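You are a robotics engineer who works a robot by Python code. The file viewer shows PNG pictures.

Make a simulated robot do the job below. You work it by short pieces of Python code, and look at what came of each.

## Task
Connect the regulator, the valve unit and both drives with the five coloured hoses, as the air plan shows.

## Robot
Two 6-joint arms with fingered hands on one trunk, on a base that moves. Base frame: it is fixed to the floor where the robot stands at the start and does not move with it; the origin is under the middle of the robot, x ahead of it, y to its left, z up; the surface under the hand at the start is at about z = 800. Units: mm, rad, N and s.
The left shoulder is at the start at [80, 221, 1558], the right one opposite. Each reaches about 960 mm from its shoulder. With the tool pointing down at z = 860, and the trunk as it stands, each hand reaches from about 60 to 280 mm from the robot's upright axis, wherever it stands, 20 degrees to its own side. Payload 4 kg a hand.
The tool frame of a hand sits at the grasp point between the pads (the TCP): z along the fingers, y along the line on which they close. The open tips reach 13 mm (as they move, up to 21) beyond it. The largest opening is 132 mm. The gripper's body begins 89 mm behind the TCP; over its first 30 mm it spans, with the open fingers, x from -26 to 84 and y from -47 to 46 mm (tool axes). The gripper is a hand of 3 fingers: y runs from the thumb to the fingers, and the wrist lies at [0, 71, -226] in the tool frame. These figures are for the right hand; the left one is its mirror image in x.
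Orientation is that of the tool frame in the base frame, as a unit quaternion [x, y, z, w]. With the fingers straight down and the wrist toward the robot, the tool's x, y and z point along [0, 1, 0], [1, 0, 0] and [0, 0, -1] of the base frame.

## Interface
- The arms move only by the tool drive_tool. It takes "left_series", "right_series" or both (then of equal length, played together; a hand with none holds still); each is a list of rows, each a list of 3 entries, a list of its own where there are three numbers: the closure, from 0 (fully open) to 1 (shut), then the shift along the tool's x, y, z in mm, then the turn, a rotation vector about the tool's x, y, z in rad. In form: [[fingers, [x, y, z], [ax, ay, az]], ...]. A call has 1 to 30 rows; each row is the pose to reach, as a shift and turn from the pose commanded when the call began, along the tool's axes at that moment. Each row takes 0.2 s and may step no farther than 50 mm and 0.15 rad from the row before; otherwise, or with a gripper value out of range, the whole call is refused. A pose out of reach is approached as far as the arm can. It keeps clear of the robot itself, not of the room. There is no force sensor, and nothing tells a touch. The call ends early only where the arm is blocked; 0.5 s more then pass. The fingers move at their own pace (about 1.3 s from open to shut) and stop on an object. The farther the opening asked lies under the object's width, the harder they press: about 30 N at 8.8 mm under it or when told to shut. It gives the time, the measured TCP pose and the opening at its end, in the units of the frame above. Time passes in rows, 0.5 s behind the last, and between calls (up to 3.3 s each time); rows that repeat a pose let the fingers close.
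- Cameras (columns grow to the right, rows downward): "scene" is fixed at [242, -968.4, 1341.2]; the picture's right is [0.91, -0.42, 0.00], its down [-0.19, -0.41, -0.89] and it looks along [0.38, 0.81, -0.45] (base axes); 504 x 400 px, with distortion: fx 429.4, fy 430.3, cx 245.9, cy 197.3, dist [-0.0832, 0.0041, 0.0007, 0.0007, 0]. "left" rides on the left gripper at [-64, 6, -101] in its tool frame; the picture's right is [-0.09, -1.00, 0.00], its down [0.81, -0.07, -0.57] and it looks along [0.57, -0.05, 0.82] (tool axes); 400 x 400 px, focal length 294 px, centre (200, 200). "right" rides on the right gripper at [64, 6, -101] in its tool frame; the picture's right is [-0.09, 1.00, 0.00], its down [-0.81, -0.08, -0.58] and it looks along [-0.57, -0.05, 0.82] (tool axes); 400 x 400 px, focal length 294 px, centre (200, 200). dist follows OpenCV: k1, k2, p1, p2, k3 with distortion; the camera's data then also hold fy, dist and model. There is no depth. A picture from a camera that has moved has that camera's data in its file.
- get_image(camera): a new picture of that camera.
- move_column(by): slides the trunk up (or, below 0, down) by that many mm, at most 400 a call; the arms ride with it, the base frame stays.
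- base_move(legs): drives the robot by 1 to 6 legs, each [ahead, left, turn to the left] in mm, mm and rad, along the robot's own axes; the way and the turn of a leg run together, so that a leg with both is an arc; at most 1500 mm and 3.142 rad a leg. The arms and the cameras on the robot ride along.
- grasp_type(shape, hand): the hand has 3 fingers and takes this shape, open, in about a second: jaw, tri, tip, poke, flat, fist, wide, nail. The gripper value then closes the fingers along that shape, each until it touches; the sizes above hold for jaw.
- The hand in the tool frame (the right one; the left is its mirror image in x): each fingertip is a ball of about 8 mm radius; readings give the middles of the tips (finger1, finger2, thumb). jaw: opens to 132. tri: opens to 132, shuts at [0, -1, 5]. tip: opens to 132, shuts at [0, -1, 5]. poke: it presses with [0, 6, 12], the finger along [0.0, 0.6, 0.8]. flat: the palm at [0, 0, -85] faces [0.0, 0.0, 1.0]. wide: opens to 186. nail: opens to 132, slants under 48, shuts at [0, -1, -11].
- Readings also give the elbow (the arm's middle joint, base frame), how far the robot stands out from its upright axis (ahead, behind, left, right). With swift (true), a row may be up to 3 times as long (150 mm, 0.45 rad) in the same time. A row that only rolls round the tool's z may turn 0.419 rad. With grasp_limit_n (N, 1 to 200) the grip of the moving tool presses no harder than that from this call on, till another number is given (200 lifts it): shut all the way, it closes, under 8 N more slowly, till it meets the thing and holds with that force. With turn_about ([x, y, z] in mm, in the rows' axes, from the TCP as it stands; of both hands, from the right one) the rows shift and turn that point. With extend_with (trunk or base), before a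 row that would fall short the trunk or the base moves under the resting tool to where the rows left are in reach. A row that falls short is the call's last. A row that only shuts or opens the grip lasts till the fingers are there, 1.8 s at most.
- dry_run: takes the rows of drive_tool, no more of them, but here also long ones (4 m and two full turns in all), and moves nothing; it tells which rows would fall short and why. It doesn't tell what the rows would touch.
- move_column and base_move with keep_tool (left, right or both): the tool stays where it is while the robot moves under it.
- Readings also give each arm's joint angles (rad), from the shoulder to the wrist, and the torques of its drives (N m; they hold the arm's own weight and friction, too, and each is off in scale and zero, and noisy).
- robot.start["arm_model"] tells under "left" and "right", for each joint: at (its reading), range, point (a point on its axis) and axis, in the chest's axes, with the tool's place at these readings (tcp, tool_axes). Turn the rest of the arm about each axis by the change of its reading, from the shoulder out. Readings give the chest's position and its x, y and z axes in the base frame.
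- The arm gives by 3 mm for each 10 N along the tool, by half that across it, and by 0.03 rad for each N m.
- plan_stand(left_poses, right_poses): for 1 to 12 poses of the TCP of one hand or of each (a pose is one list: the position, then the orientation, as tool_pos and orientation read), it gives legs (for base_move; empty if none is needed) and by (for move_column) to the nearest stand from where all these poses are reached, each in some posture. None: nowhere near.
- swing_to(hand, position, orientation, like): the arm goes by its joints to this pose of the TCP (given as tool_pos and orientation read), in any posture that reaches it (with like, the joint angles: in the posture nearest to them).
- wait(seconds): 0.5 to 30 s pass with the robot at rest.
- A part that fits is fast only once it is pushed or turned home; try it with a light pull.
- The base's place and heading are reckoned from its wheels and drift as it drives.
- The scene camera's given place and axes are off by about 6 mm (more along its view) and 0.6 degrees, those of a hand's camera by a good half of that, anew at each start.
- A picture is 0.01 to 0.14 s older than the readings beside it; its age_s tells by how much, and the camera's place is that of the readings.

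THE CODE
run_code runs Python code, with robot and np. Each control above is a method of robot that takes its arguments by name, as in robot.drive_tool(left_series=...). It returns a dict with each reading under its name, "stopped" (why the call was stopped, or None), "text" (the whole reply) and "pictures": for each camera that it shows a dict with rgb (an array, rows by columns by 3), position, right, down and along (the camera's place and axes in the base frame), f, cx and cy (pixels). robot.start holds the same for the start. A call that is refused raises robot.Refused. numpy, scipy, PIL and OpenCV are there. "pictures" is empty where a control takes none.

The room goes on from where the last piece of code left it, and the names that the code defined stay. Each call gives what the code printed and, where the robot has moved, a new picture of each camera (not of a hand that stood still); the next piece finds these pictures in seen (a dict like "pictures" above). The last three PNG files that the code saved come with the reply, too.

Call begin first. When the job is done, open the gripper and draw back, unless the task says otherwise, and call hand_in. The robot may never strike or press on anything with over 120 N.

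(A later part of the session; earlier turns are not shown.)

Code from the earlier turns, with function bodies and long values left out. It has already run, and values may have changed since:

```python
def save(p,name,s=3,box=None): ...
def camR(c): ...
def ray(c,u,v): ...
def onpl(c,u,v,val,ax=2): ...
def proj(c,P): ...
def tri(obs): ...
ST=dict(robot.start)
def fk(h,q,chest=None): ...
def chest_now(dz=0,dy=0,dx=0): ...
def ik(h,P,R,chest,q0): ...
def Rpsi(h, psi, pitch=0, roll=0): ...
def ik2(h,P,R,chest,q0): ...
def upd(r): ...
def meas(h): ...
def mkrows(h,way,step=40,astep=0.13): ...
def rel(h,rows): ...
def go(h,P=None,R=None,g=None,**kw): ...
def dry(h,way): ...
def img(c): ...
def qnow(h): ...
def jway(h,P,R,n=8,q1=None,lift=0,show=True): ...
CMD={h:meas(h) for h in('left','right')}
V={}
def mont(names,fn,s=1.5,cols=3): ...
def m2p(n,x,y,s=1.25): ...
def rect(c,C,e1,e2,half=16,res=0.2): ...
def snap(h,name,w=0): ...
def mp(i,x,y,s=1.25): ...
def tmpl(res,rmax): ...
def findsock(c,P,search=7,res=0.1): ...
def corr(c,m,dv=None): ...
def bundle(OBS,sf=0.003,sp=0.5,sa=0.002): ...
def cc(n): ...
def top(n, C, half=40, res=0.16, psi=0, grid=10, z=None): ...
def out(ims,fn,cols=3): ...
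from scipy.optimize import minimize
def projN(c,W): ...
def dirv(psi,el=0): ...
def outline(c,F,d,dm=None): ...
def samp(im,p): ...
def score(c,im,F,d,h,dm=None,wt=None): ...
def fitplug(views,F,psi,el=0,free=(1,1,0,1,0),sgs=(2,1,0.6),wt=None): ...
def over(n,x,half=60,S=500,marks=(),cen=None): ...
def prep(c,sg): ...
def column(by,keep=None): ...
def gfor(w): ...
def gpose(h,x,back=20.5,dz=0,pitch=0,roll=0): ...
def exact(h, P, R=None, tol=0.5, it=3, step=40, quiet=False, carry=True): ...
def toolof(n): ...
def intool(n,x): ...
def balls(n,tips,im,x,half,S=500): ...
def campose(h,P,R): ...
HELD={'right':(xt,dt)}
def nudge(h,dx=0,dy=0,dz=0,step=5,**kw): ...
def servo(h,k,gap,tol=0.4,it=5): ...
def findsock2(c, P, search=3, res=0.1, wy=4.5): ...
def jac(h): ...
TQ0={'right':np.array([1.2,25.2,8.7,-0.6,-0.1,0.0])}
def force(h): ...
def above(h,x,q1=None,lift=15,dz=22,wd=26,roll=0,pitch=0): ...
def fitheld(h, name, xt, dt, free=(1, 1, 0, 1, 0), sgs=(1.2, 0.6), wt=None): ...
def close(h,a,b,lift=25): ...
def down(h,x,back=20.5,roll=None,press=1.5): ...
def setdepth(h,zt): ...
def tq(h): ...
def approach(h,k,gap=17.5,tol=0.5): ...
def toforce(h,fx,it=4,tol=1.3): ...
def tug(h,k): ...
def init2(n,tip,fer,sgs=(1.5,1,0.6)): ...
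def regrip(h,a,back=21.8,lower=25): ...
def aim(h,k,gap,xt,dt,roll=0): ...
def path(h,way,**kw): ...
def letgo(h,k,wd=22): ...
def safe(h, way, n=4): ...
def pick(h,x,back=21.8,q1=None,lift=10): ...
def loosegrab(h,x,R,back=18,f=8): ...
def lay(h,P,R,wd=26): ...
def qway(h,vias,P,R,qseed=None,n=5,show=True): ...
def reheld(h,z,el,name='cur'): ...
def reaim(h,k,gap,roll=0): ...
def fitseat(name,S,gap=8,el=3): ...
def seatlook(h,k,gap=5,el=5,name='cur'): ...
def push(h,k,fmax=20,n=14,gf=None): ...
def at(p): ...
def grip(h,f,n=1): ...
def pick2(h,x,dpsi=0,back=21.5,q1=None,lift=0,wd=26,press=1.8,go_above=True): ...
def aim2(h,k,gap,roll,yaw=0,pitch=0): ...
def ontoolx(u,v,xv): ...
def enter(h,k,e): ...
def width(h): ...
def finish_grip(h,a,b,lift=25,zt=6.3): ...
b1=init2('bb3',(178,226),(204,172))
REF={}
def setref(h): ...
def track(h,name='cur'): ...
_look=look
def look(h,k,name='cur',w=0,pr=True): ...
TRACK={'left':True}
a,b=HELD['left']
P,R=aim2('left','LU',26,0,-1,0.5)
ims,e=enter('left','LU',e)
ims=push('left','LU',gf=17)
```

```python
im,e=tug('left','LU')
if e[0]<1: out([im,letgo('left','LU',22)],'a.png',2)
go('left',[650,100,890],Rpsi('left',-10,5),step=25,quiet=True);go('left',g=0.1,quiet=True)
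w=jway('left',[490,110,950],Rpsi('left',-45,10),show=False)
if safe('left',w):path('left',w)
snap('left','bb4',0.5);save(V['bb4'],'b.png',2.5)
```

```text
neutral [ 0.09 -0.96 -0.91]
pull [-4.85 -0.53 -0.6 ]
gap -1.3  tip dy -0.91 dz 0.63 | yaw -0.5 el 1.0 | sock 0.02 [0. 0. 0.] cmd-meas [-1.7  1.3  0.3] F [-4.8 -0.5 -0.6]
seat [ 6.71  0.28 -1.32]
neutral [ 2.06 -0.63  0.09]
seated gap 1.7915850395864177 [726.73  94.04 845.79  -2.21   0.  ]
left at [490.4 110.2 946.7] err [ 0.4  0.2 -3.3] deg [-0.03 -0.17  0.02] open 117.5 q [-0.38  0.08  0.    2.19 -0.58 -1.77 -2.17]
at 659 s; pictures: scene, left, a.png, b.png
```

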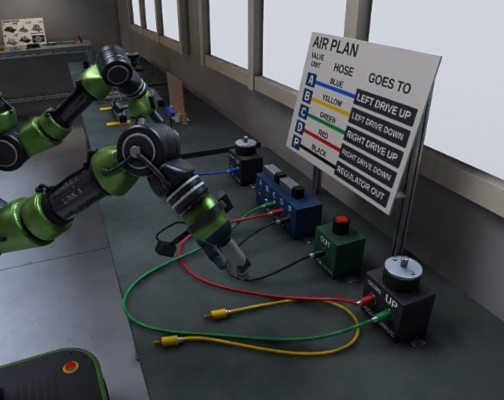

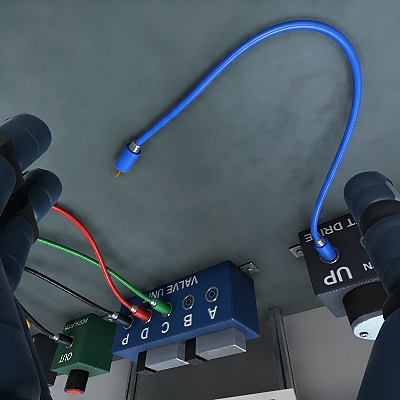

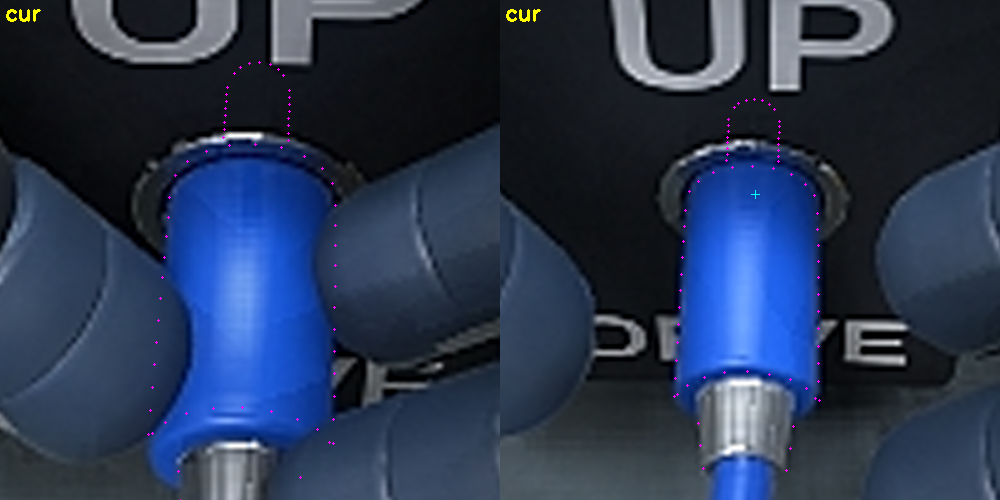

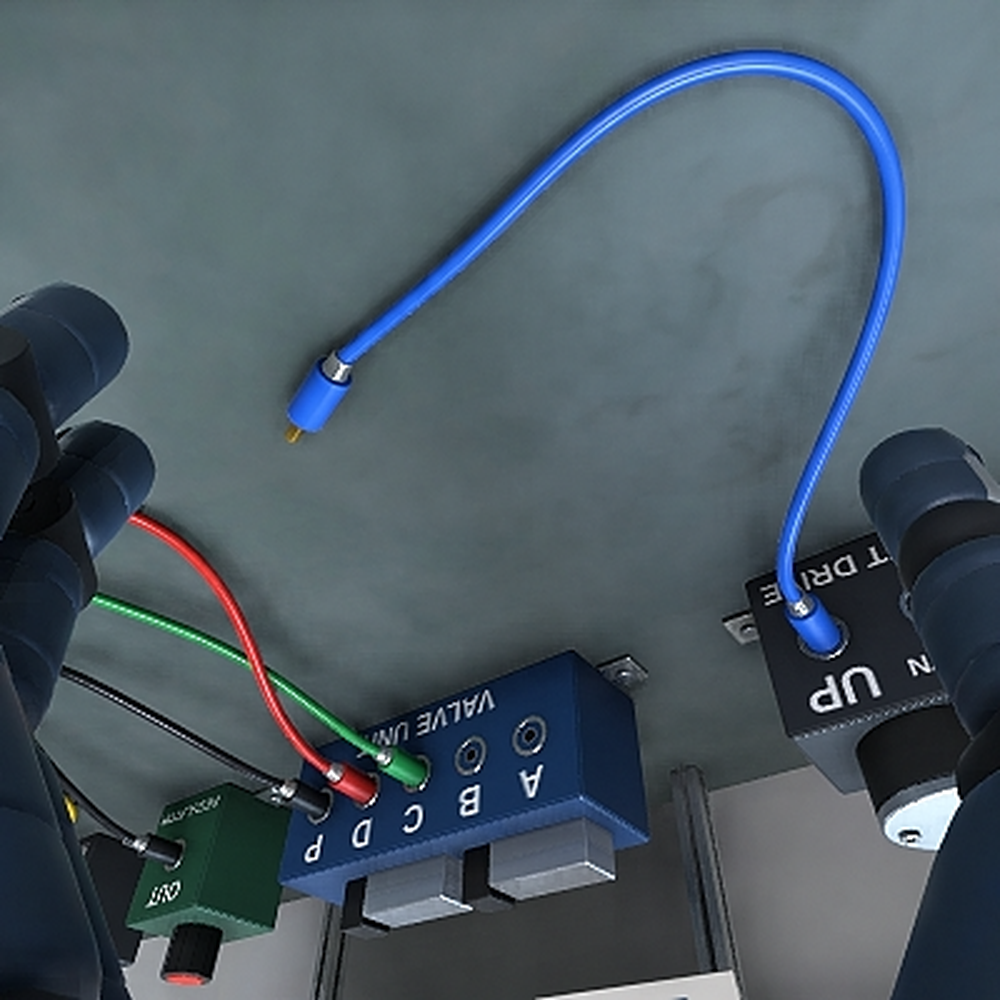

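```python
b2=init2('bb4',(116,175.5),(135,148))
for dz in(70,90,110,130,150):
    P,R=gpose('right',b2,roll=3);q,e=ik2('right',P,R,chest_now(dz),np.array([-0.4,0.4,0,1.2,0.0,-1.8,0]));print(dz,q,'%.1f'%e,ik2('right',P+[0,0,25],R,chest_now(dz),q))
Pq,Rq=aim('right','A',-5,np.array([-21.5,-2,6.5]),np.array([-0.997,-0.07,0]),roll=5)
for dz in(0,-20,-40):print('A',dz,ik2('right',Pq,Rq,chest_now(dz),np.array([-0.3,0.8,0,0.8,-0.6,-1.7,-1.3])))
```

```text
plug [520.7  -20.57 807.5  -74.61   0.  ] len 42
70 [-0.45  0.57  0.    0.8   0.12 -2.01  0.2 ] 24.1 (array([-0.45,  0.76,  0.  ,  0.5 ,  0.12, -2.01,  0.2 ]), np.float64(41.509969203877645))
90 [-0.45  0.54  0.    0.84  0.12 -2.01  0.2 ] 8.4 (array([-0.45,  0.59,  0.  ,  0.77,  0.12, -2.01,  0.21]), np.float64(27.973999324793112))
110 [-0.45  0.54  0.    0.79  0.12 -1.97  0.19] 0.0 (array([-0.45,  0.54,  0.  ,  0.83,  0.12, -2.01,  0.2 ]), np.float64(12.339537830235441))
130 [-0.45  0.58  0.    0.65  0.11 -1.88  0.18] 0.0 (array([-0.45,  0.53,  0.  ,  0.82,  0.12, -1.99,  0.19]), np.float64(1.7203362173684854e-13))
150 [-0.45  0.66  0.    0.45  0.11 -1.75  0.16] 0.0 (array([-0.45,  0.57,  0.  ,  0.69,  0.11, -1.9 ,  0.18]), np.float64(4.578002510248543e-13))
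A 0 (array([-0.32,  0.93,  0.  ,  0.52, -0.58, -1.64, -1.26]), np.float64(3.6490602539050264e-13))
A -20 (array([-0.32,  0.91,  0.  ,  0.63, -0.59, -1.71, -1.31]), np.float64(3.7611122757115795e-13))
A -40 (array([-0.32,  0.89,  0.  ,  0.72, -0.6 , -1.77, -1.34]), np.float64(2.0186560786691744e-12))
at 659 s; pictures: none, as the robot has not moved
```

```python
w=jway('left',[470,380,930],Rpsi('left',-15,25),show=False)
if safe('left',w):path('left',w)
column(137)
P,R=gpose('right',b2,dz=22,roll=3)
w=qway('right',[[-0.1,0.2,0,1.6,-0.2,-1.7,-0.6]],P,R,qseed=[-0.45,0.55,0,0.8,0.1,-1.9,0.2])
if safe('right',w):
    path('right',w);xx=pick2('right',b2,back=21.8,wd=24,press=2.5)
```

```text
left at [469.4 379.6 930.7] err [-0.6 -0.4  0.7] deg [-0.05 -0.04 -0.19] open 117.5 q [ 0.4  -0.11  0.    2.28 -0.32 -1.42 -2.15]
chest [1.2, 0.1, 1488.9] None [array([ 470.4,  378.5, 1066.4]), array([ 480.2, -429.7, 1055.9])]
q [-0.44  0.55  0.    0.76  0.11 -1.95  0.18] e 0.0
[[ 529.  569.  598.  617.  624.  620.  607.  584.  553.  515.]
 [-374. -317. -262. -210. -160. -121.  -84.  -51.  -23.   -1.]
 [1036. 1018.  999.  978.  956.  921.  890.  865.  846.  836.]
 [  32.   38.   41.   42.   40.   35.   28.   21.   12.    3.]]
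right at [515.1  -1.7 832.3] err [-0.16 -0.9  -3.2 ] deg [-0.35 -0.48  0.22] open 30.2 q [-0.45  0.52  0.    0.81  0.11 -1.96  0.18]
right at [513.4   1.2 834.7] err [-1.51  0.75 -1.3 ] deg [-0.21 -0.3   0.29] open 24.2 q [-0.45  0.52  0.    0.82  0.11 -1.97  0.19]
plug [518.81 -20.15 807.5  -74.73   0.  ]
right at [513.3   0.6 818.6] err [ 0.23 -0.28 -0.4 ] deg [-0.3  -0.23  0.29] cmdoff [0.85 0.68 0.49] open 24.2
in tool [-22.18  -1.14  11.81  -0.44   0.34]
trim [ 0.52 -0.26  0.  ] z 819.2
right at [511.4   0.9 815. ] err [-2.52 -0.66  3.02] deg [-0.16 -0.05  0.29] open 25.3 q [-0.45  0.56  0.    0.69  0.11 -1.88  0.18]
in tool [-21.39   0.12   6.5   -0.37   0.34]
grip 6 9.3 [[12.1, 8.8, 4.7], [-12.2, 10.9, 4.9], [0.4, -15.1, 3.7]] [511.7   0.4 814.9]
in tool [-21.17  -2.87   6.5   -2.88   0.  ]
right at [513.2   1.7 836.8] err [-0.72  0.14 -0.18] deg [-0.21 -0.3   0.29] open 9.3 q [-0.46  0.51  0.    0.84  0.11 -1.98  0.2 ]
width 25.450000000000003 [[12.1, 8.8, 4.7], [-12.2, 10.9, 4.9], [0.5, -15.6, 2.9]]
in tool [-21.    -2.93   6.3   -3.01   0.  ]
in tool [-20.99  -2.93   6.3   -3.02   0.16]
at 678 s; pictures: scene, right, left, a.png
```

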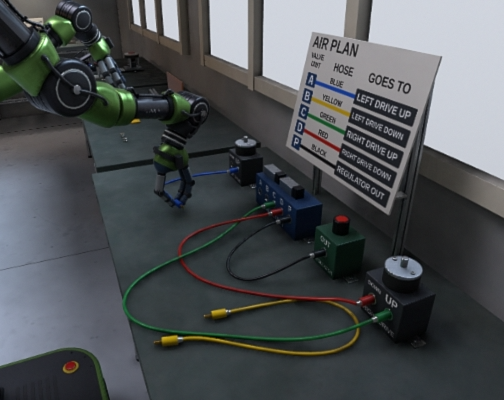

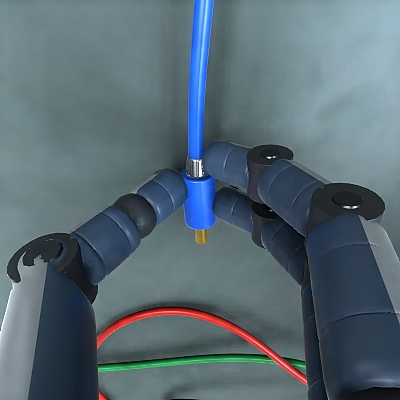

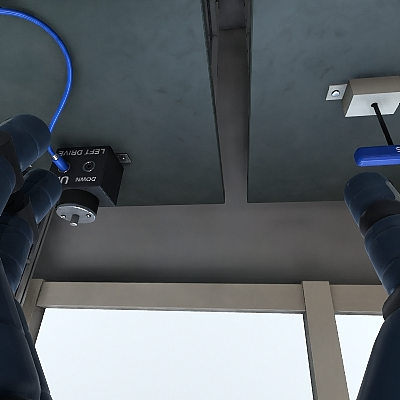

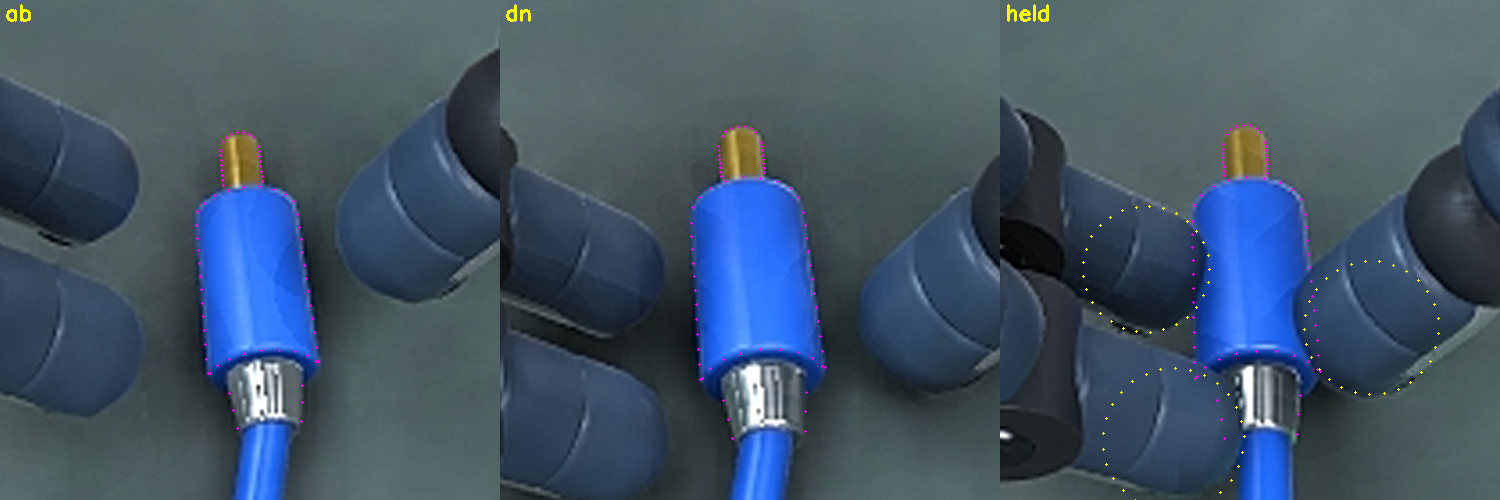

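```python
a,b=HELD['right'];HELD['right']=(a+np.array([-0.83,0,1])*0.3,b);setref('right');TRACK['right']=True
w=jway('right',[585,-60,858],Rpsi('right',0,3,5),q1=np.array([-0.35,0.5,0,1,-0.6,-1.6,-1.1]),lift=8)
if safe('right',w):
    path('right',w,step=25);column(-150,'right')
    P,R=aim2('right','A',28,5,1,0.5)
    path('right',[(P,R)],step=20);TQ0['right']=tq('right')
    x,S,e=approach('right','A')
    ims,e=enter('right','A',e);out(ims,'a.png',2)
```

```text
q target [-0.4   0.47  0.    0.97 -0.58 -1.65 -1.13] e 0.0
[[529.18 542.44 553.64 562.86 570.29 576.22 580.99 585.  ]
 [ -0.39  -3.38  -7.73 -13.75 -21.76 -32.02 -44.74 -60.  ]
 [839.67 843.14 846.68 849.77 852.21 854.08 855.78 858.  ]]
right at [584.9 -59.4 858.1] err [-0.1  0.6  0.1] deg [-0.42 -0.22  0.23] open 9.2 q [-0.41  0.45  0.    1.   -0.58 -1.66 -1.13]
chest [2.9, -0.0, 1356.6] None [array([470.3, 380.2, 935.5]), array([584.1, -59.2, 858.9])]
right at [671.2 -63.4 854.6] err [-0.89 -1.46  2.11] deg [-0.17  0.35  0.19] open 9.2 q [-0.34  0.73  0.    0.91 -0.6  -1.8  -1.34]
  [y -0.0 yaw -3.0 el -0.1 w 25.5] gap 28.7  tip dy -1.66 dz 2.02 | yaw 1.2 el 0.3 | sock 0.78 [ 0.   0.3 -0.3] cmd-meas [ 0.7  1.4 -1.9] F [0. 0. 0.]
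  [y 0.0 yaw -3.0 el 0.2 w 25.5] gap 21.2  tip dy 0.23 dz -0.85 | yaw 1.2 el 0.1 | sock 0.81 [-0.  -0.3 -0.9] cmd-meas [ 0.4  1.5 -0.1] F [-0.1 -0.1  0.5]
  [y 0.1 yaw -3.3 el -0.4 w 25.5] gap 17.7  tip dy 0.53 dz 0.02 | yaw 0.9 el 0.8 | sock 0.79 [ 0.   0.5 -0.1] cmd-meas [-0.1  0.2 -0.9] F [-0.4 -0.2  0.9]
  [y 0.1 yaw -3.3 el -0.4 w 25.5] gap 17.5  tip dy 0.52 dz -0.04 | yaw 0.9 el 0.7 | sock 0.79 [ 0.   0.5 -0.1] cmd-meas [-0.2 -0.2 -0.9] F [-0.7 -0.1  1.1]
  [y 0.0 yaw -3.3 el 0.4 w 25.5] gap 18.1  tip dy 0.12 dz -1.43 | yaw 1.0 el -0.0 | sock 0.80 [-0.  -0.2 -0.5] cmd-meas [0.4 0.6 0.6] F [-0.3 -0.2  0.5]
  [y 0.1 yaw -3.3 el 0.2 w 25.5] gap 16.7  tip dy -0.18 dz -0.89 | yaw 0.9 el 0.1 | sock 0.80 [ 0.  0. -1.] cmd-meas [-0.5  0.6  1.4] F [-0.6  0.1  1.3]
  [y 0.1 yaw -3.3 el -0.4 w 25.5] gap 17.1  tip dy -0.01 dz 0.62 | yaw 0.9 el 0.7 | sock 0.77 [ 0.   0.2 -1. ] cmd-meas [1.4 0.1 0.2] F [ 0.6 -0.2 -0.8]
  [y 0.1 yaw -3.3 el 0.1 w 25.5] gap 14.7  tip dy 1.00 dz -0.42 | yaw 1.0 el 0.3 | sock 0.76 [-0.  -0.3 -0.1] cmd-meas [ 0.5 -0.3 -0.1] F [ 0.6 -0.  -0.5]
gap 13.1  tip dy 0.94 dz -0.55 | yaw 0.9 el 0.3 | sock 0.68 [0.  0.2 0. ] cmd-meas [ 0.8 -0.8 -0.1] F [ 1.1  0.7 -0.4]
gap 11.0  tip dy 1.13 dz -1.28 | yaw 1.0 el 0.3 | sock 0.63 [ 0.   0.5 -1.3] cmd-meas [ 0.8 -1.2  2. ] F [ 1.8  0.9 -0.1]
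at 691 s; pictures: scene, right, left, a.png
```

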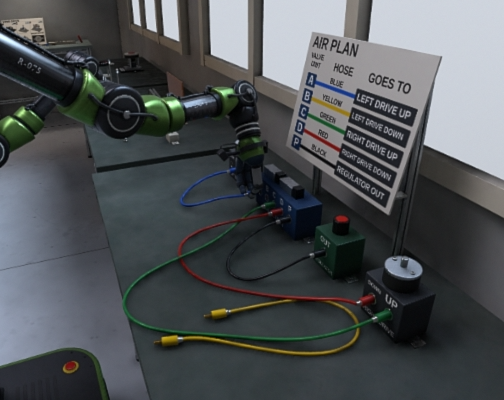

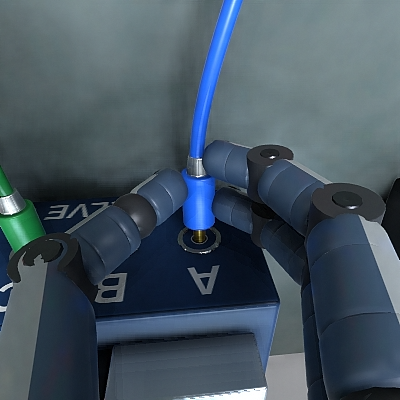

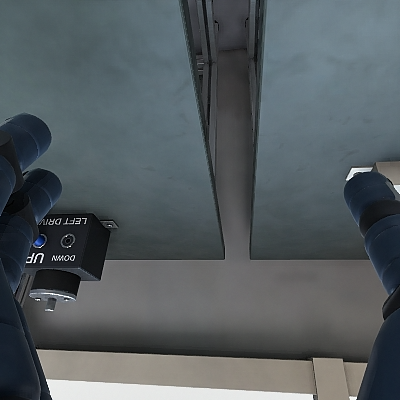

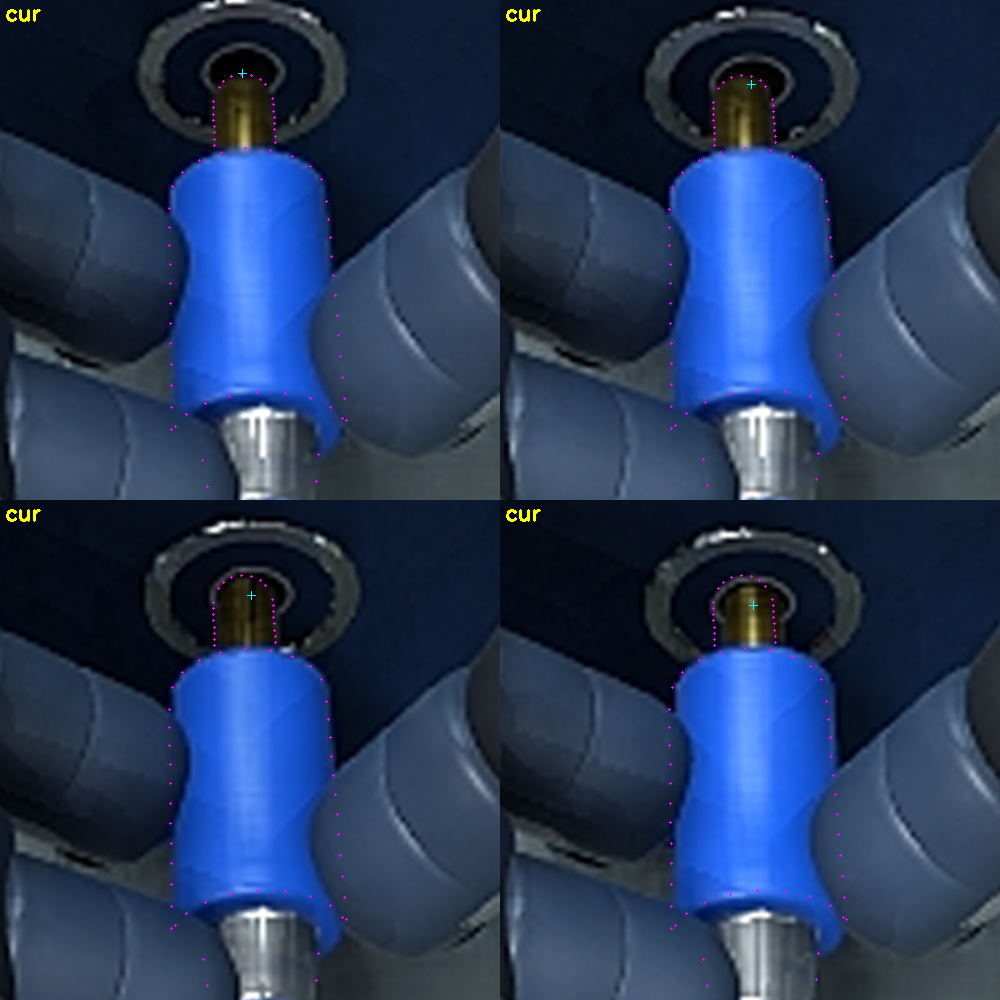

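```python
nudge('right',3,-0.5,0.5);x,S,e=look('right','A')
if e[0]<10.3: ims=push('right','A',gf=17);out(ims[-6:],'a.png',3)
```

```text
gap 8.0  tip dy 0.43 dz -0.52 | yaw 0.9 el 0.1 | sock 0.52 [0. 0. 0.] cmd-meas [ 0.7 -0.6  0.3] F [ 4.2  0.4 -0.1]
gap 6.9  tip dy 0.08 dz -1.58 | yaw 0.9 el 0.2 | sock 0.52 [0. 0. 0.] cmd-meas [ 1.6 -0.3  1.9] F [ 5.5  0.2 -0.8]
gap 6.0  tip dy 0.04 dz -0.07 | yaw 0.9 el -0.1 | sock 0.52 [0. 0. 0.] cmd-meas [ 2.7 -0.4  0.8] F [7.6 0.8 0.3]
gap 4.5  tip dy 1.00 dz -0.42 | yaw 1.0 el -0.2 | sock 0.43 [0. 0. 0.] cmd-meas [ 3.2 -1.4  1.5] F [10.8  1.2  0.6]
gap 3.3  tip dy -0.53 dz -0.20 | yaw 1.0 el -0.2 | sock 0.35 [0. 0. 0.] cmd-meas [ 4.  -0.   1.6] F [13.6  0.1  0.1]
gap 2.9  tip dy 0.21 dz 0.22 | yaw 1.0 el -0.4 | sock 0.29 [0. 0. 0.] cmd-meas [ 5.6 -0.8  1.5] F [14.9  0.8  0.5]
gap -1.6  tip dy -0.31 dz 1.49 | yaw 0.8 el -0.3 | sock 0.03 [0. 0. 0.] cmd-meas [ 3.1 -0.4  0.6] F [12.3  1.3  1.2]
gap -1.7  tip dy -0.39 dz 1.33 | yaw 0.9 el -0.3 | sock 0.03 [0. 0. 0.] cmd-meas [ 5.  -0.5  0.9] F [13.   0.1  0.5]
gap -2.0  tip dy -0.20 dz 0.93 | yaw 1.0 el -0.5 | sock 0.01 [0. 0. 0.] cmd-meas [ 6.7 -0.7  1.5] F [18.7  0.7 -0.6]
at 697 s; pictures: scene, right, a.png
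```

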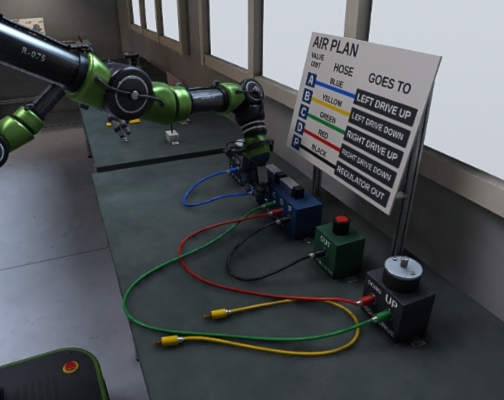

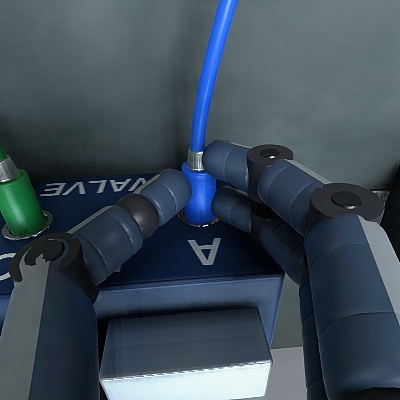

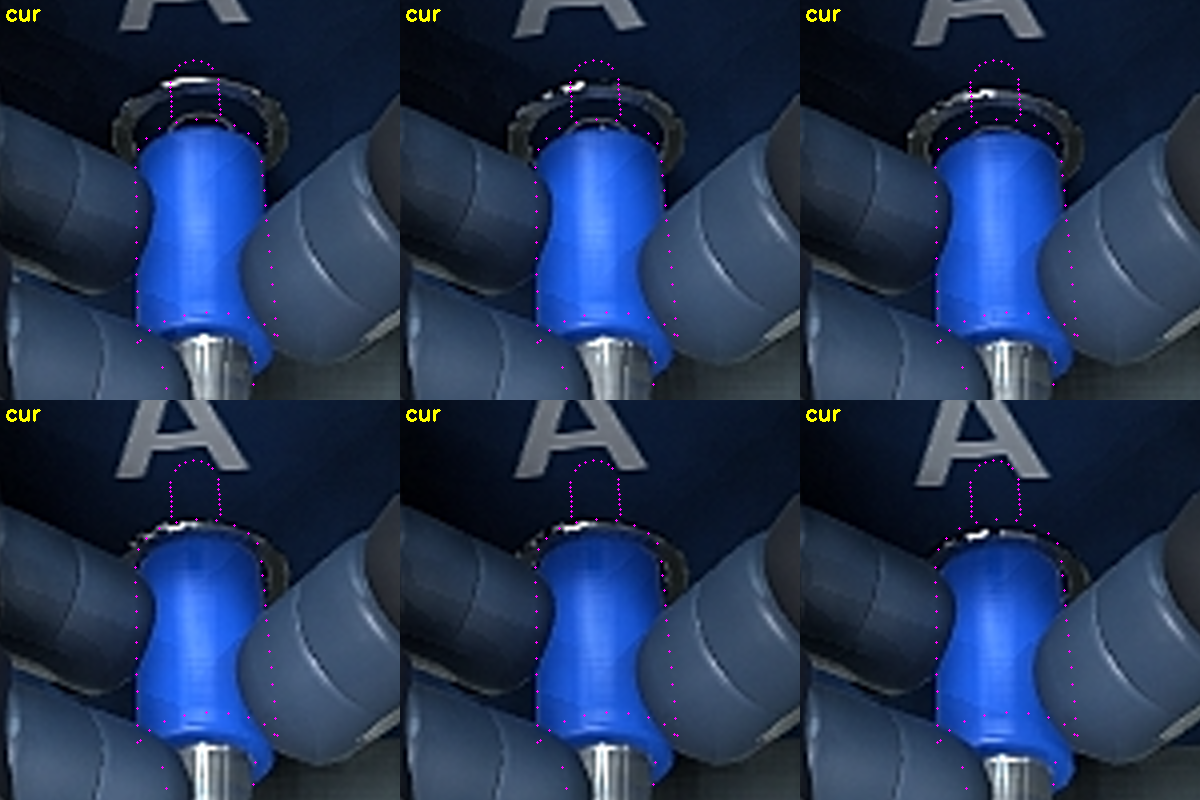

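```python
im,e=tug('right','A')
if e[0]<1.5: out([im,letgo('right','A',22)],'a.png',2)
go('right',[630,-100,900],Rpsi('right',10,10,5),step=25,quiet=True)
column(120,'right')
y1=init2('yy0',(255.5,111),(246.5,160));print(y1)
R=Rpsi('right',y1[3]-180,0,3);P=y1[:3]-dirv(y1[3])*13;P[2]=845
w=jway('right',P+[0,0,30],R,lift=25,show=False)+[(P,R)]
if safe('right',w):
    path('right',w);snap('right','ab',0.5);y1=fitplug(['ab'],y1[:3],y1[3]);print(y1);out([over('ab',y1,80,600)],'b.png',1)
```

```text
neutral [-1.72 -0.35 -0.57]
pull [-3.06 -0.78 -0.  ]
gap -1.3  tip dy -0.68 dz 1.94 | yaw 0.9 el 0.4 | sock 0.03 [0. 0. 0.] cmd-meas [-1.9  0.   0.1] F [-3.1 -0.8 -0. ]
seat [ 7.31  0.05 -1.64]
neutral [ 1.84 -1.06 -0.62]
seated gap 1.044152154512736 [720.4  -64.98 846.07  -3.19   0.  ]
chest [4.4, 0.6, 1474.1] None [array([ 470.6,  381.6, 1054.4]), array([629.6, -96.8, 898.4])]
plug [ 446.26 -407.89  807.5   170.19    0.  ] len 46
[ 446.26 -407.89  807.5   170.19    0.  ]
right at [ 460.4 -412.8  847.5] err [ 1.33 -2.69  2.5 ] deg [-0.23  0.16  0.17] open 23.0 q [ 0.33  0.07  0.    1.53 -0.64 -1.5  -1.72]
[ 446.14 -408.83  807.5   170.22    0.  ]
at 713 s; pictures: scene, right, left, a.png, b.png
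```

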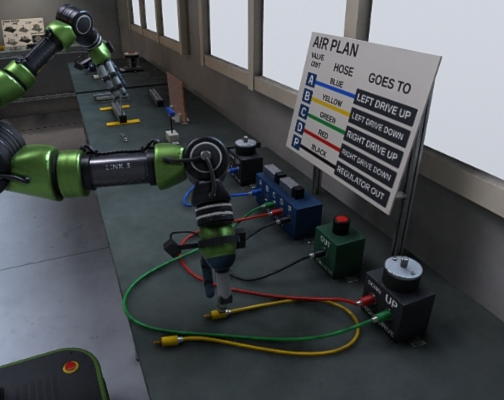

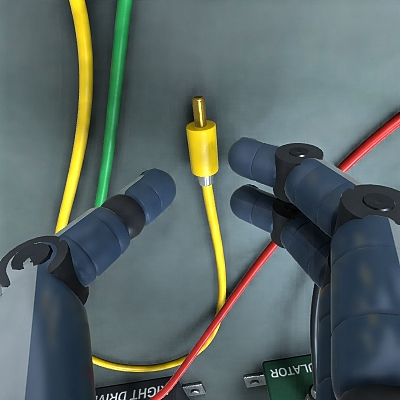

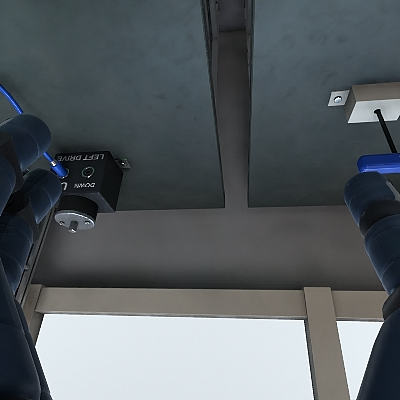

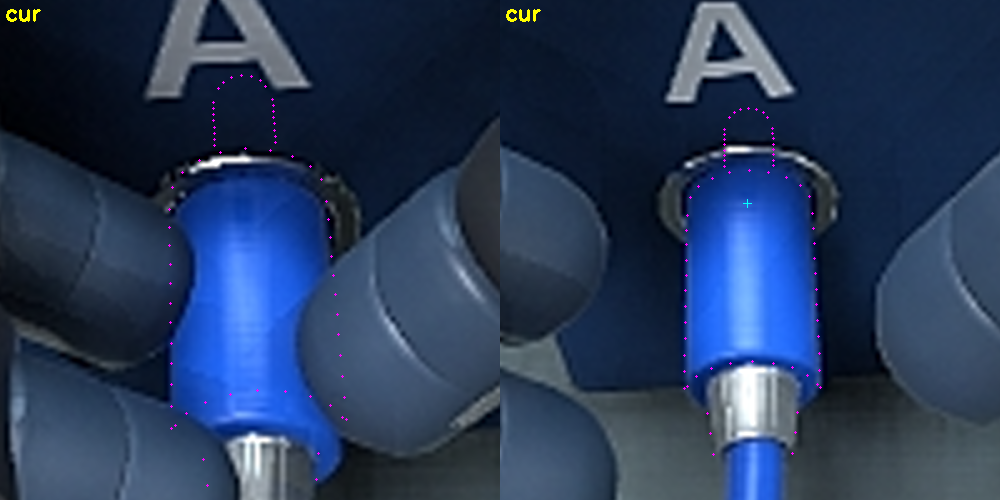

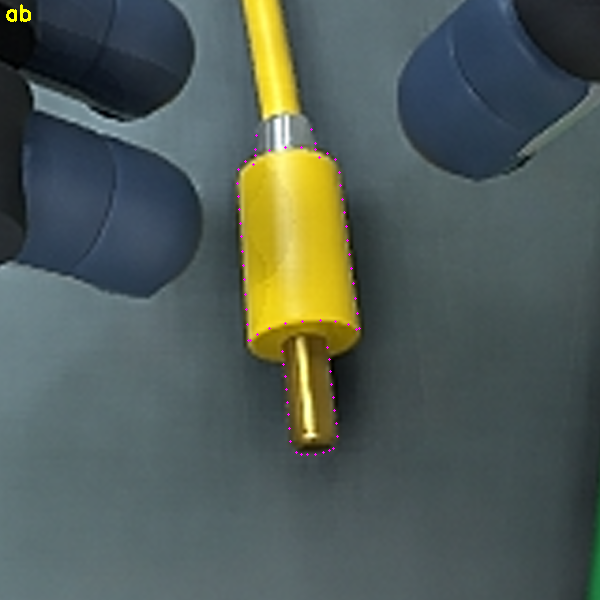

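```python
save(snap('scene','s'),'a.png',2)
save(snap('right','r'),'b.png',2)
save(V['s'],'c.png',4,(100,130,400,350))
print(y1,P,R,meas('right'))
```

```text
[ 446.14 -408.83  807.5   170.22    0.  ] [ 459.07 -410.11  845.  ] [[-0.99  0.17  0.01]
 [ 0.17  0.98  0.05]
 [ 0.    0.05 -1.  ]] (array([ 458.9, -412.5,  846.5]), array([[-0.99,  0.17,  0.01],
       [ 0.17,  0.98,  0.05],
       [ 0.  ,  0.05, -1.  ]]))
at 713 s; pictures: a.png, b.png, c.png
```

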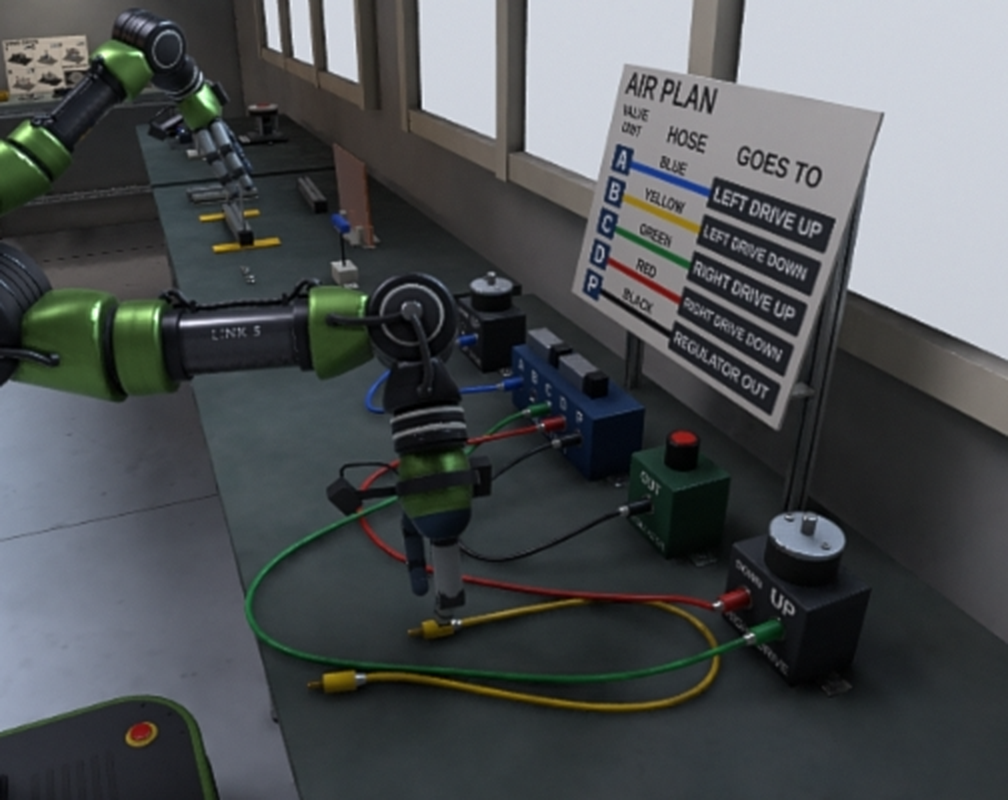

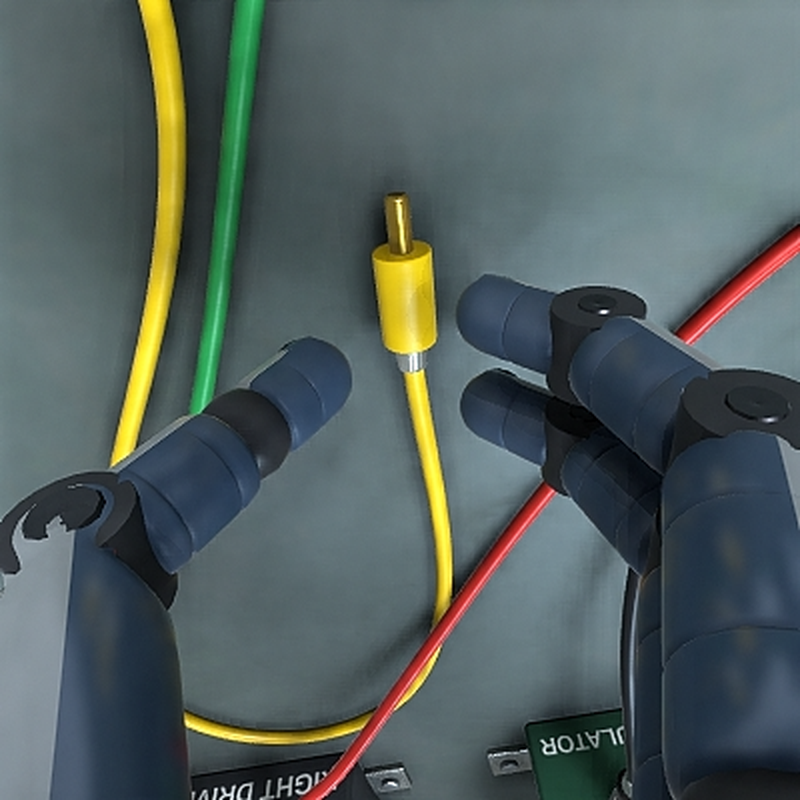

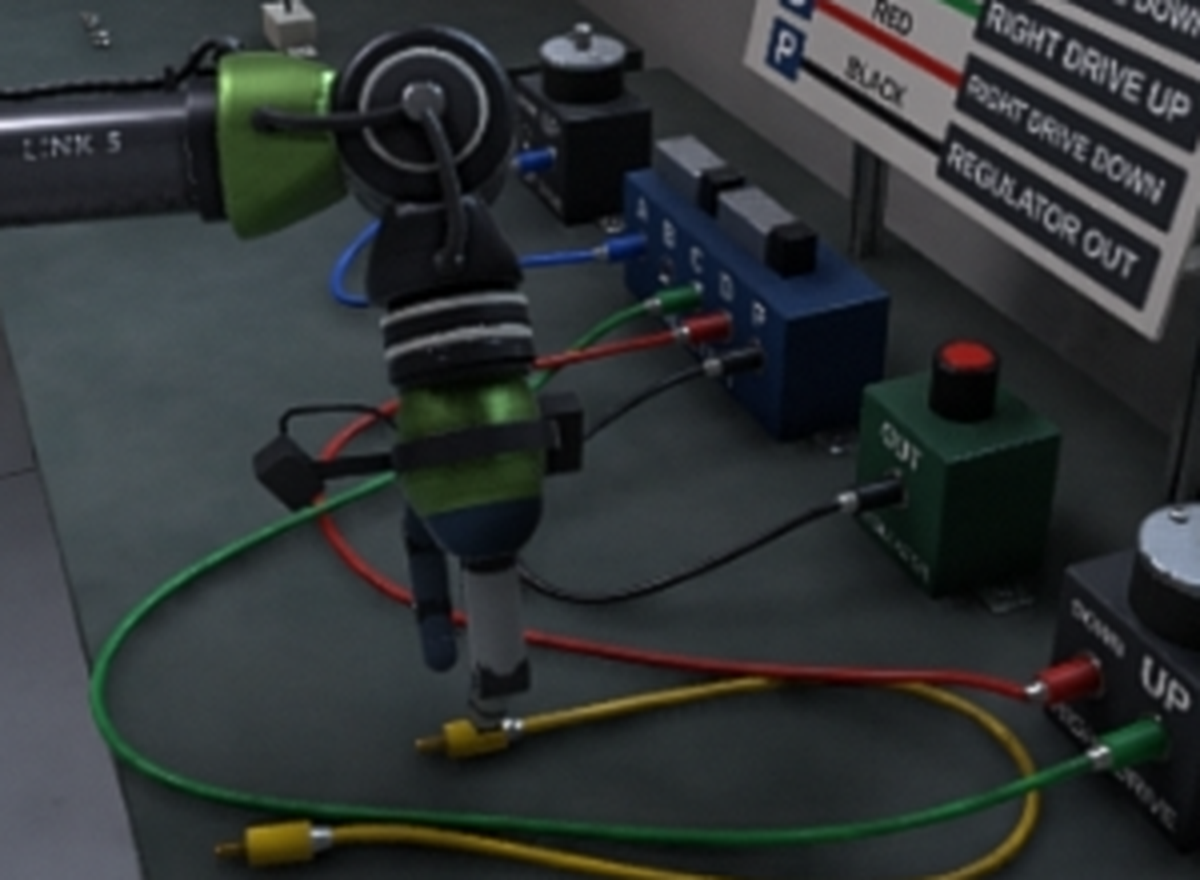

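```python
print(width('right'))
loosegrab('right',y1,R,back=13,f=6)
grip('right',10)
print(width('right'),meas('right')[0])
save(snap('right','r'),'b.png',2)
```

```text
38.75
right at [ 459.4 -410.4  819.6] err [0.45 0.64 0.1 ] deg [-0.13 -0.08  0.16] cmdoff [ 0.84  2.45 -2.4 ] open 23.0
right at [ 458.5 -412.2  814.8] err [-1.29 -3.61  5.16] deg [-0.36 -0.06  0.16] open 23.3 q [ 0.33  0.09  0.    1.42 -0.65 -1.42 -1.66]
grip 6 12.6 [[12.4, 13.4, 4.8], [-12.2, 11.6, 4.7], [0.6, -15.0, 3.3]] [ 457.7 -410.8  813.9]
grip 10 13.1 [[12.2, 11.5, 5.0], [-12.2, 11.6, 4.7], [0.6, -15.0, 3.3]] [ 457.7 -410.8  813.8]
right at [ 457.6 -408.9  830.4] err [-2.19 -0.31  0.76] deg [-0.12  0.04  0.05] open 12.7 q [ 0.33  0.08  0.    1.48 -0.64 -1.46 -1.69]
12.7
grip 10 12.7 [[12.2, 11.5, 5.0], [-12.2, 11.6, 4.7], [0.6, -15.0, 3.3]] [ 457.5 -408.8  830.5]
26.55 [ 457.5 -408.8  830.5]
at 720 s; pictures: scene, right, b.png
```

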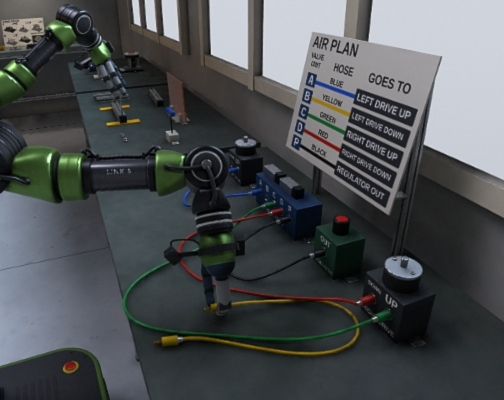

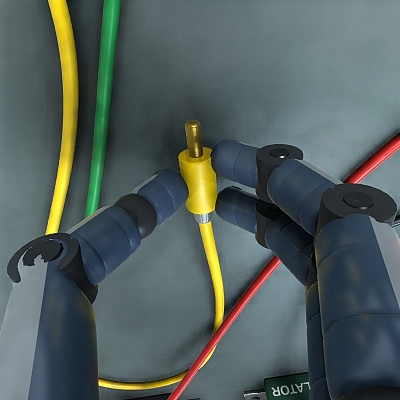

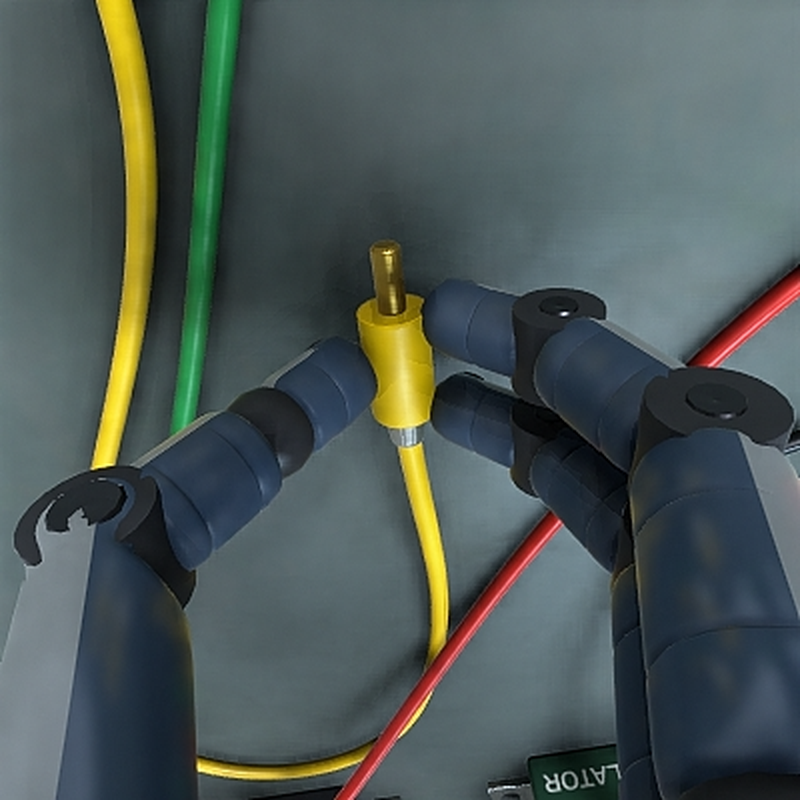

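```python
TRACK['right']=False
for P_,R_ in [((410,-380,880),Rpsi('right',-20,0,0)),((400,-330,930),Rpsi('right',-35,0,0))]:
    print(ik2('right',np.array(P_,float),R_,chest_now(0),qnow('right')))
path('right',[(np.array([410,-385,880.]),Rpsi('right',-20,0,0))],step=20)
print(width('right'))
save(snap('scene','s'),'c.png',4,(100,130,400,370))
```

```text
(array([ 0.25, -0.04,  0.  ,  1.74, -0.71, -1.73, -1.58]), np.float64(5.801758799968842e-13))
(array([ 0.15, -0.07,  0.  ,  1.9 , -0.7 , -2.01, -1.39]), np.float64(14.741557961146134))
right at [ 409.7 -388.3  882.4] err [-0.3 -3.3  2.4] deg [-0.27 -0.19  0.08] open 12.7 q [ 0.28 -0.05  0.    1.76 -0.71 -1.72 -1.6 ]
26.55
at 721 s; pictures: scene, right, c.png
```

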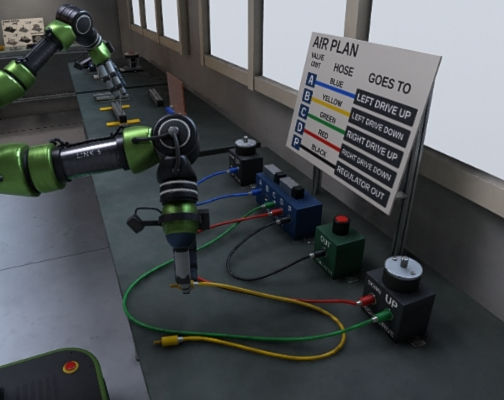

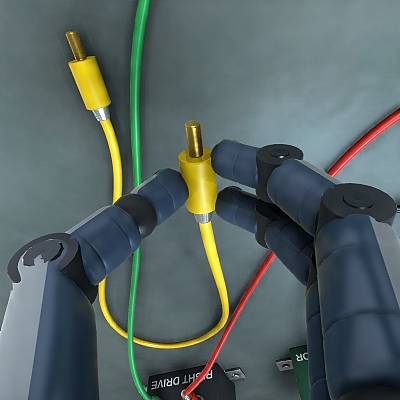

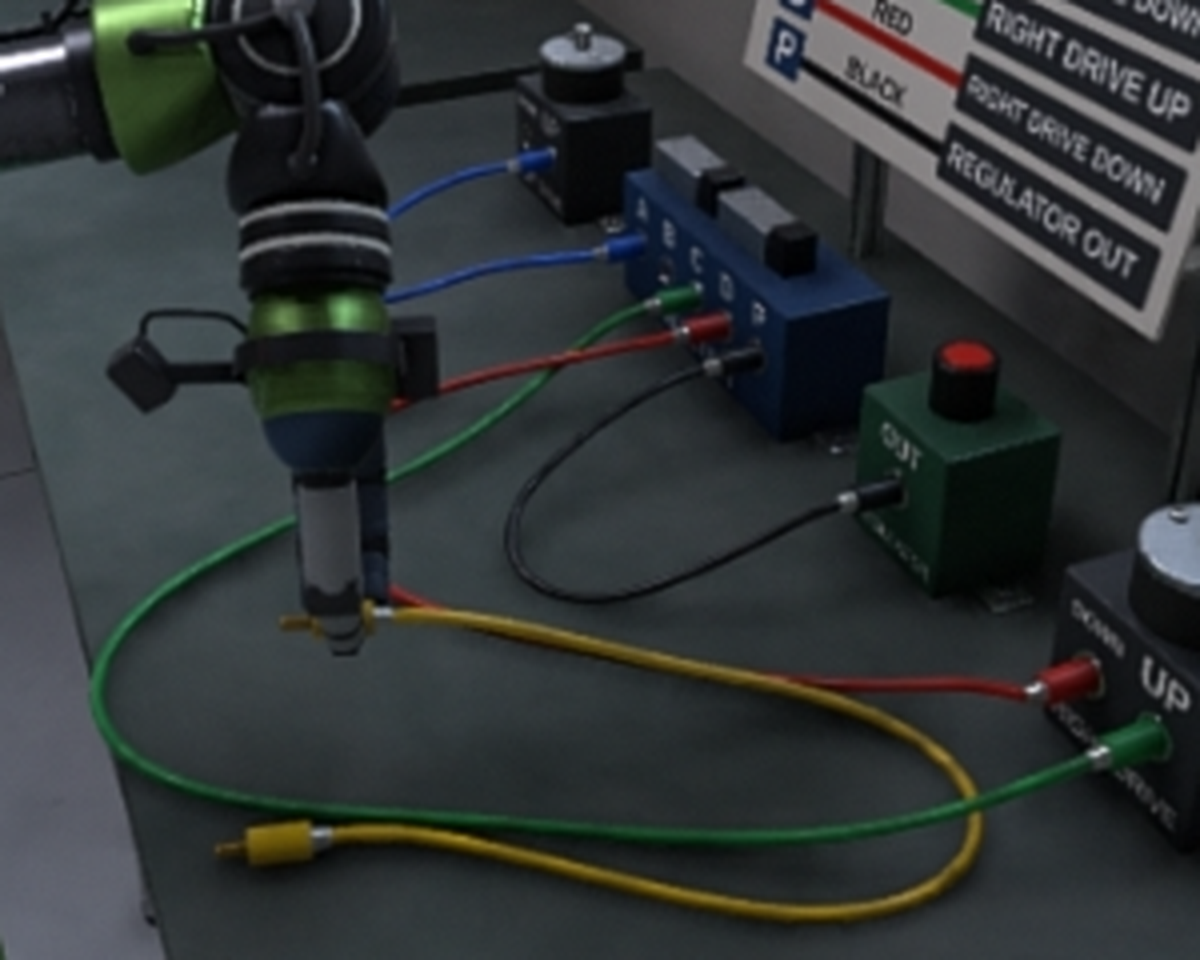

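```python
print(Rpsi('right',-90,20,0)[:,[0,2]].T, Rpsi('right',-90,0,20)[:,[0,2]].T)
q=qnow('right')
for P_,a in [((460,-330,960),(-45,-10,20)),((460,-330,960),(-45,10,20)),((460,-330,960),(-45,10,-20)),((460,-330,960),(-45,-10,-20))]:
    print(P_,a,ik2('right',np.array(P_,float),Rpsi('right',*a),chest_now(0),q))
```

```text
[[-0.    0.94 -0.34]
 [ 0.   -0.34 -0.94]] [[-0.    1.    0.  ]
 [ 0.34  0.   -0.94]]
(460, -330, 960) (-45, -10, 20) (array([ 0.37,  0.07,  0.  ,  1.82, -0.28, -2.01, -1.37]), np.float64(34.51242709104476))
(460, -330, 960) (-45, 10, 20) (array([ 0.25, -0.03,  0.  ,  1.98, -0.41, -1.99, -1.11]), np.float64(2.7144501236474705e-13))
(460, -330, 960) (-45, 10, -20) (array([-0.01,  0.08,  0.  ,  1.69, -1.03, -2.01, -1.24]), np.float64(52.50158734927473))
(460, -330, 960) (-45, -10, -20) (array([ 0.09,  0.19,  0.  ,  1.54, -0.93, -2.01, -1.45]), np.float64(89.85152924620331))
at 721 s; pictures: none, as the robot has not moved
```

```python
print(chest_now(0)[0] if isinstance(chest_now(0),tuple) else chest_now(0))
q=qnow('right')
for dz in (0,80):
  q=qnow('right')
  for P_,a in [((440,-370,920),(-30,0,15)),((490,-350,980),(-50,0,35)),((540,-330,1050),(-70,-5,50)),((570,-300,1120),(-85,-15,65)),((580,-230,1200),(-90,-25,70)),((580,-150,1280),(-90,-30,75)),((580,-50,1300),(-90,-30,75))]:
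    r=ik2('right',np.array(P_,float),Rpsi('right',*a),chest_now(dz),q); q=r[0]
    print(dz,P_,a,r[0],round(r[1],1), Rpsi('right',*a)[:,0],Rpsi('right',*a)[:,2])
```

```text
[   2.5    1.2 1474.3]
0 (440, -370, 920) (-30, 0, 15) [ 0.37  0.04  0.    1.8  -0.45 -1.88 -1.55] 0.0 [-0.87  0.5   0.  ] [ 0.13  0.22 -0.97]
0 (490, -350, 980) (-50, 0, 35) [ 0.46  0.08  0.    1.89 -0.09 -2.01 -1.19] 1.0 [-0.64  0.77 -0.  ] [ 0.44  0.37 -0.82]
0 (540, -330, 1050) (-70, -5, 50) [ 0.46  0.09  0.    2.01  0.19 -2.01 -0.78] 3.6 [-0.4   0.91  0.06] [ 0.69  0.34 -0.64]
0 (570, -300, 1120) (-85, -15, 65) [ 0.43  0.08  0.    2.13  0.4  -1.91 -0.54] 0.0 [-0.32  0.94  0.11] [ 0.85  0.33 -0.41]
0 (580, -230, 1200) (-90, -25, 70) [ 0.31  0.15  0.    2.25  0.5  -1.99 -0.37] 0.0 [-0.4   0.91  0.14] [ 0.85  0.42 -0.31]
0 (580, -150, 1280) (-90, -30, 75) [ 0.13  0.22  0.    2.37  0.52 -2.01 -0.22] 7.8 [-0.48  0.87  0.13] [ 0.84  0.5  -0.22]
0 (580, -50, 1300) (-90, -30, 75) [-0.17  0.28  0.    2.37  0.34 -2.01 -0.04] 7.0 [-0.48  0.87  0.13] [ 0.84  0.5  -0.22]
80 (440, -370, 920) (-30, 0, 15) [ 0.37  0.03  0.    1.57 -0.43 -1.67 -1.45] 0.0 [-0.87  0.5   0.  ] [ 0.13  0.22 -0.97]
80 (490, -350, 980) (-50, 0, 35) [ 0.46  0.05  0.    1.7  -0.08 -1.78 -1.17] 0.0 [-0.64  0.77 -0.  ] [ 0.44  0.37 -0.82]
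80 (540, -330, 1050) (-70, -5, 50) [ 0.46  0.04  0.    1.84  0.17 -1.8  -0.82] 0.0 [-0.4   0.91  0.06] [ 0.69  0.34 -0.64]
80 (570, -300, 1120) (-85, -15, 65) [ 0.43 -0.01  0.    1.98  0.38 -1.69 -0.64] 0.0 [-0.32  0.94  0.11] [ 0.85  0.33 -0.41]
80 (580, -230, 1200) (-90, -25, 70) [ 0.31  0.02  0.    2.13  0.46 -1.77 -0.5 ] 0.0 [-0.4   0.91  0.14] [ 0.85  0.42 -0.31]
80 (580, -150, 1280) (-90, -30, 75) [ 0.13  0.08  0.    2.28  0.47 -1.84 -0.34] 0.0 [-0.48  0.87  0.13] [ 0.84  0.5  -0.22]
80 (580, -50, 1300) (-90, -30, 75) [-0.17  0.12  0.    2.3   0.31 -1.82 -0.12] 0.0 [-0.48  0.87  0.13] [ 0.84  0.5  -0.22]
at 721 s; pictures: none, as the robot has not moved
```

```python
column(80,'right')
W=[((440,-370,920),(-30,0,15)),((490,-350,980),(-50,0,35)),((540,-330,1050),(-70,-5,50)),((570,-300,1120),(-85,-15,65)),((580,-230,1200),(-90,-25,70)),((580,-150,1280),(-90,-30,75)),((580,-50,1300),(-90,-30,75))]
W=[(np.array(p,float),Rpsi('right',*a)) for p,a in W]
path('right',W[:3],step=20)
print(width('right'))
save(snap('scene','s'),'c.png',3,(80,50,420,380))
```

```text
chest [2.6, 0.6, 1555.6] None [array([ 469.9,  380. , 1135.1]), array([ 408.7, -388.7,  882. ])]
right at [ 541.5 -329.9 1049.6] err [ 1.5  0.1 -0.4] deg [ 0.05  0.35 -0.21] open 12.6 q [ 0.46  0.04  0.    1.84  0.18 -1.81 -0.82]
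25.05
at 726 s; pictures: scene, right, left, c.png
```

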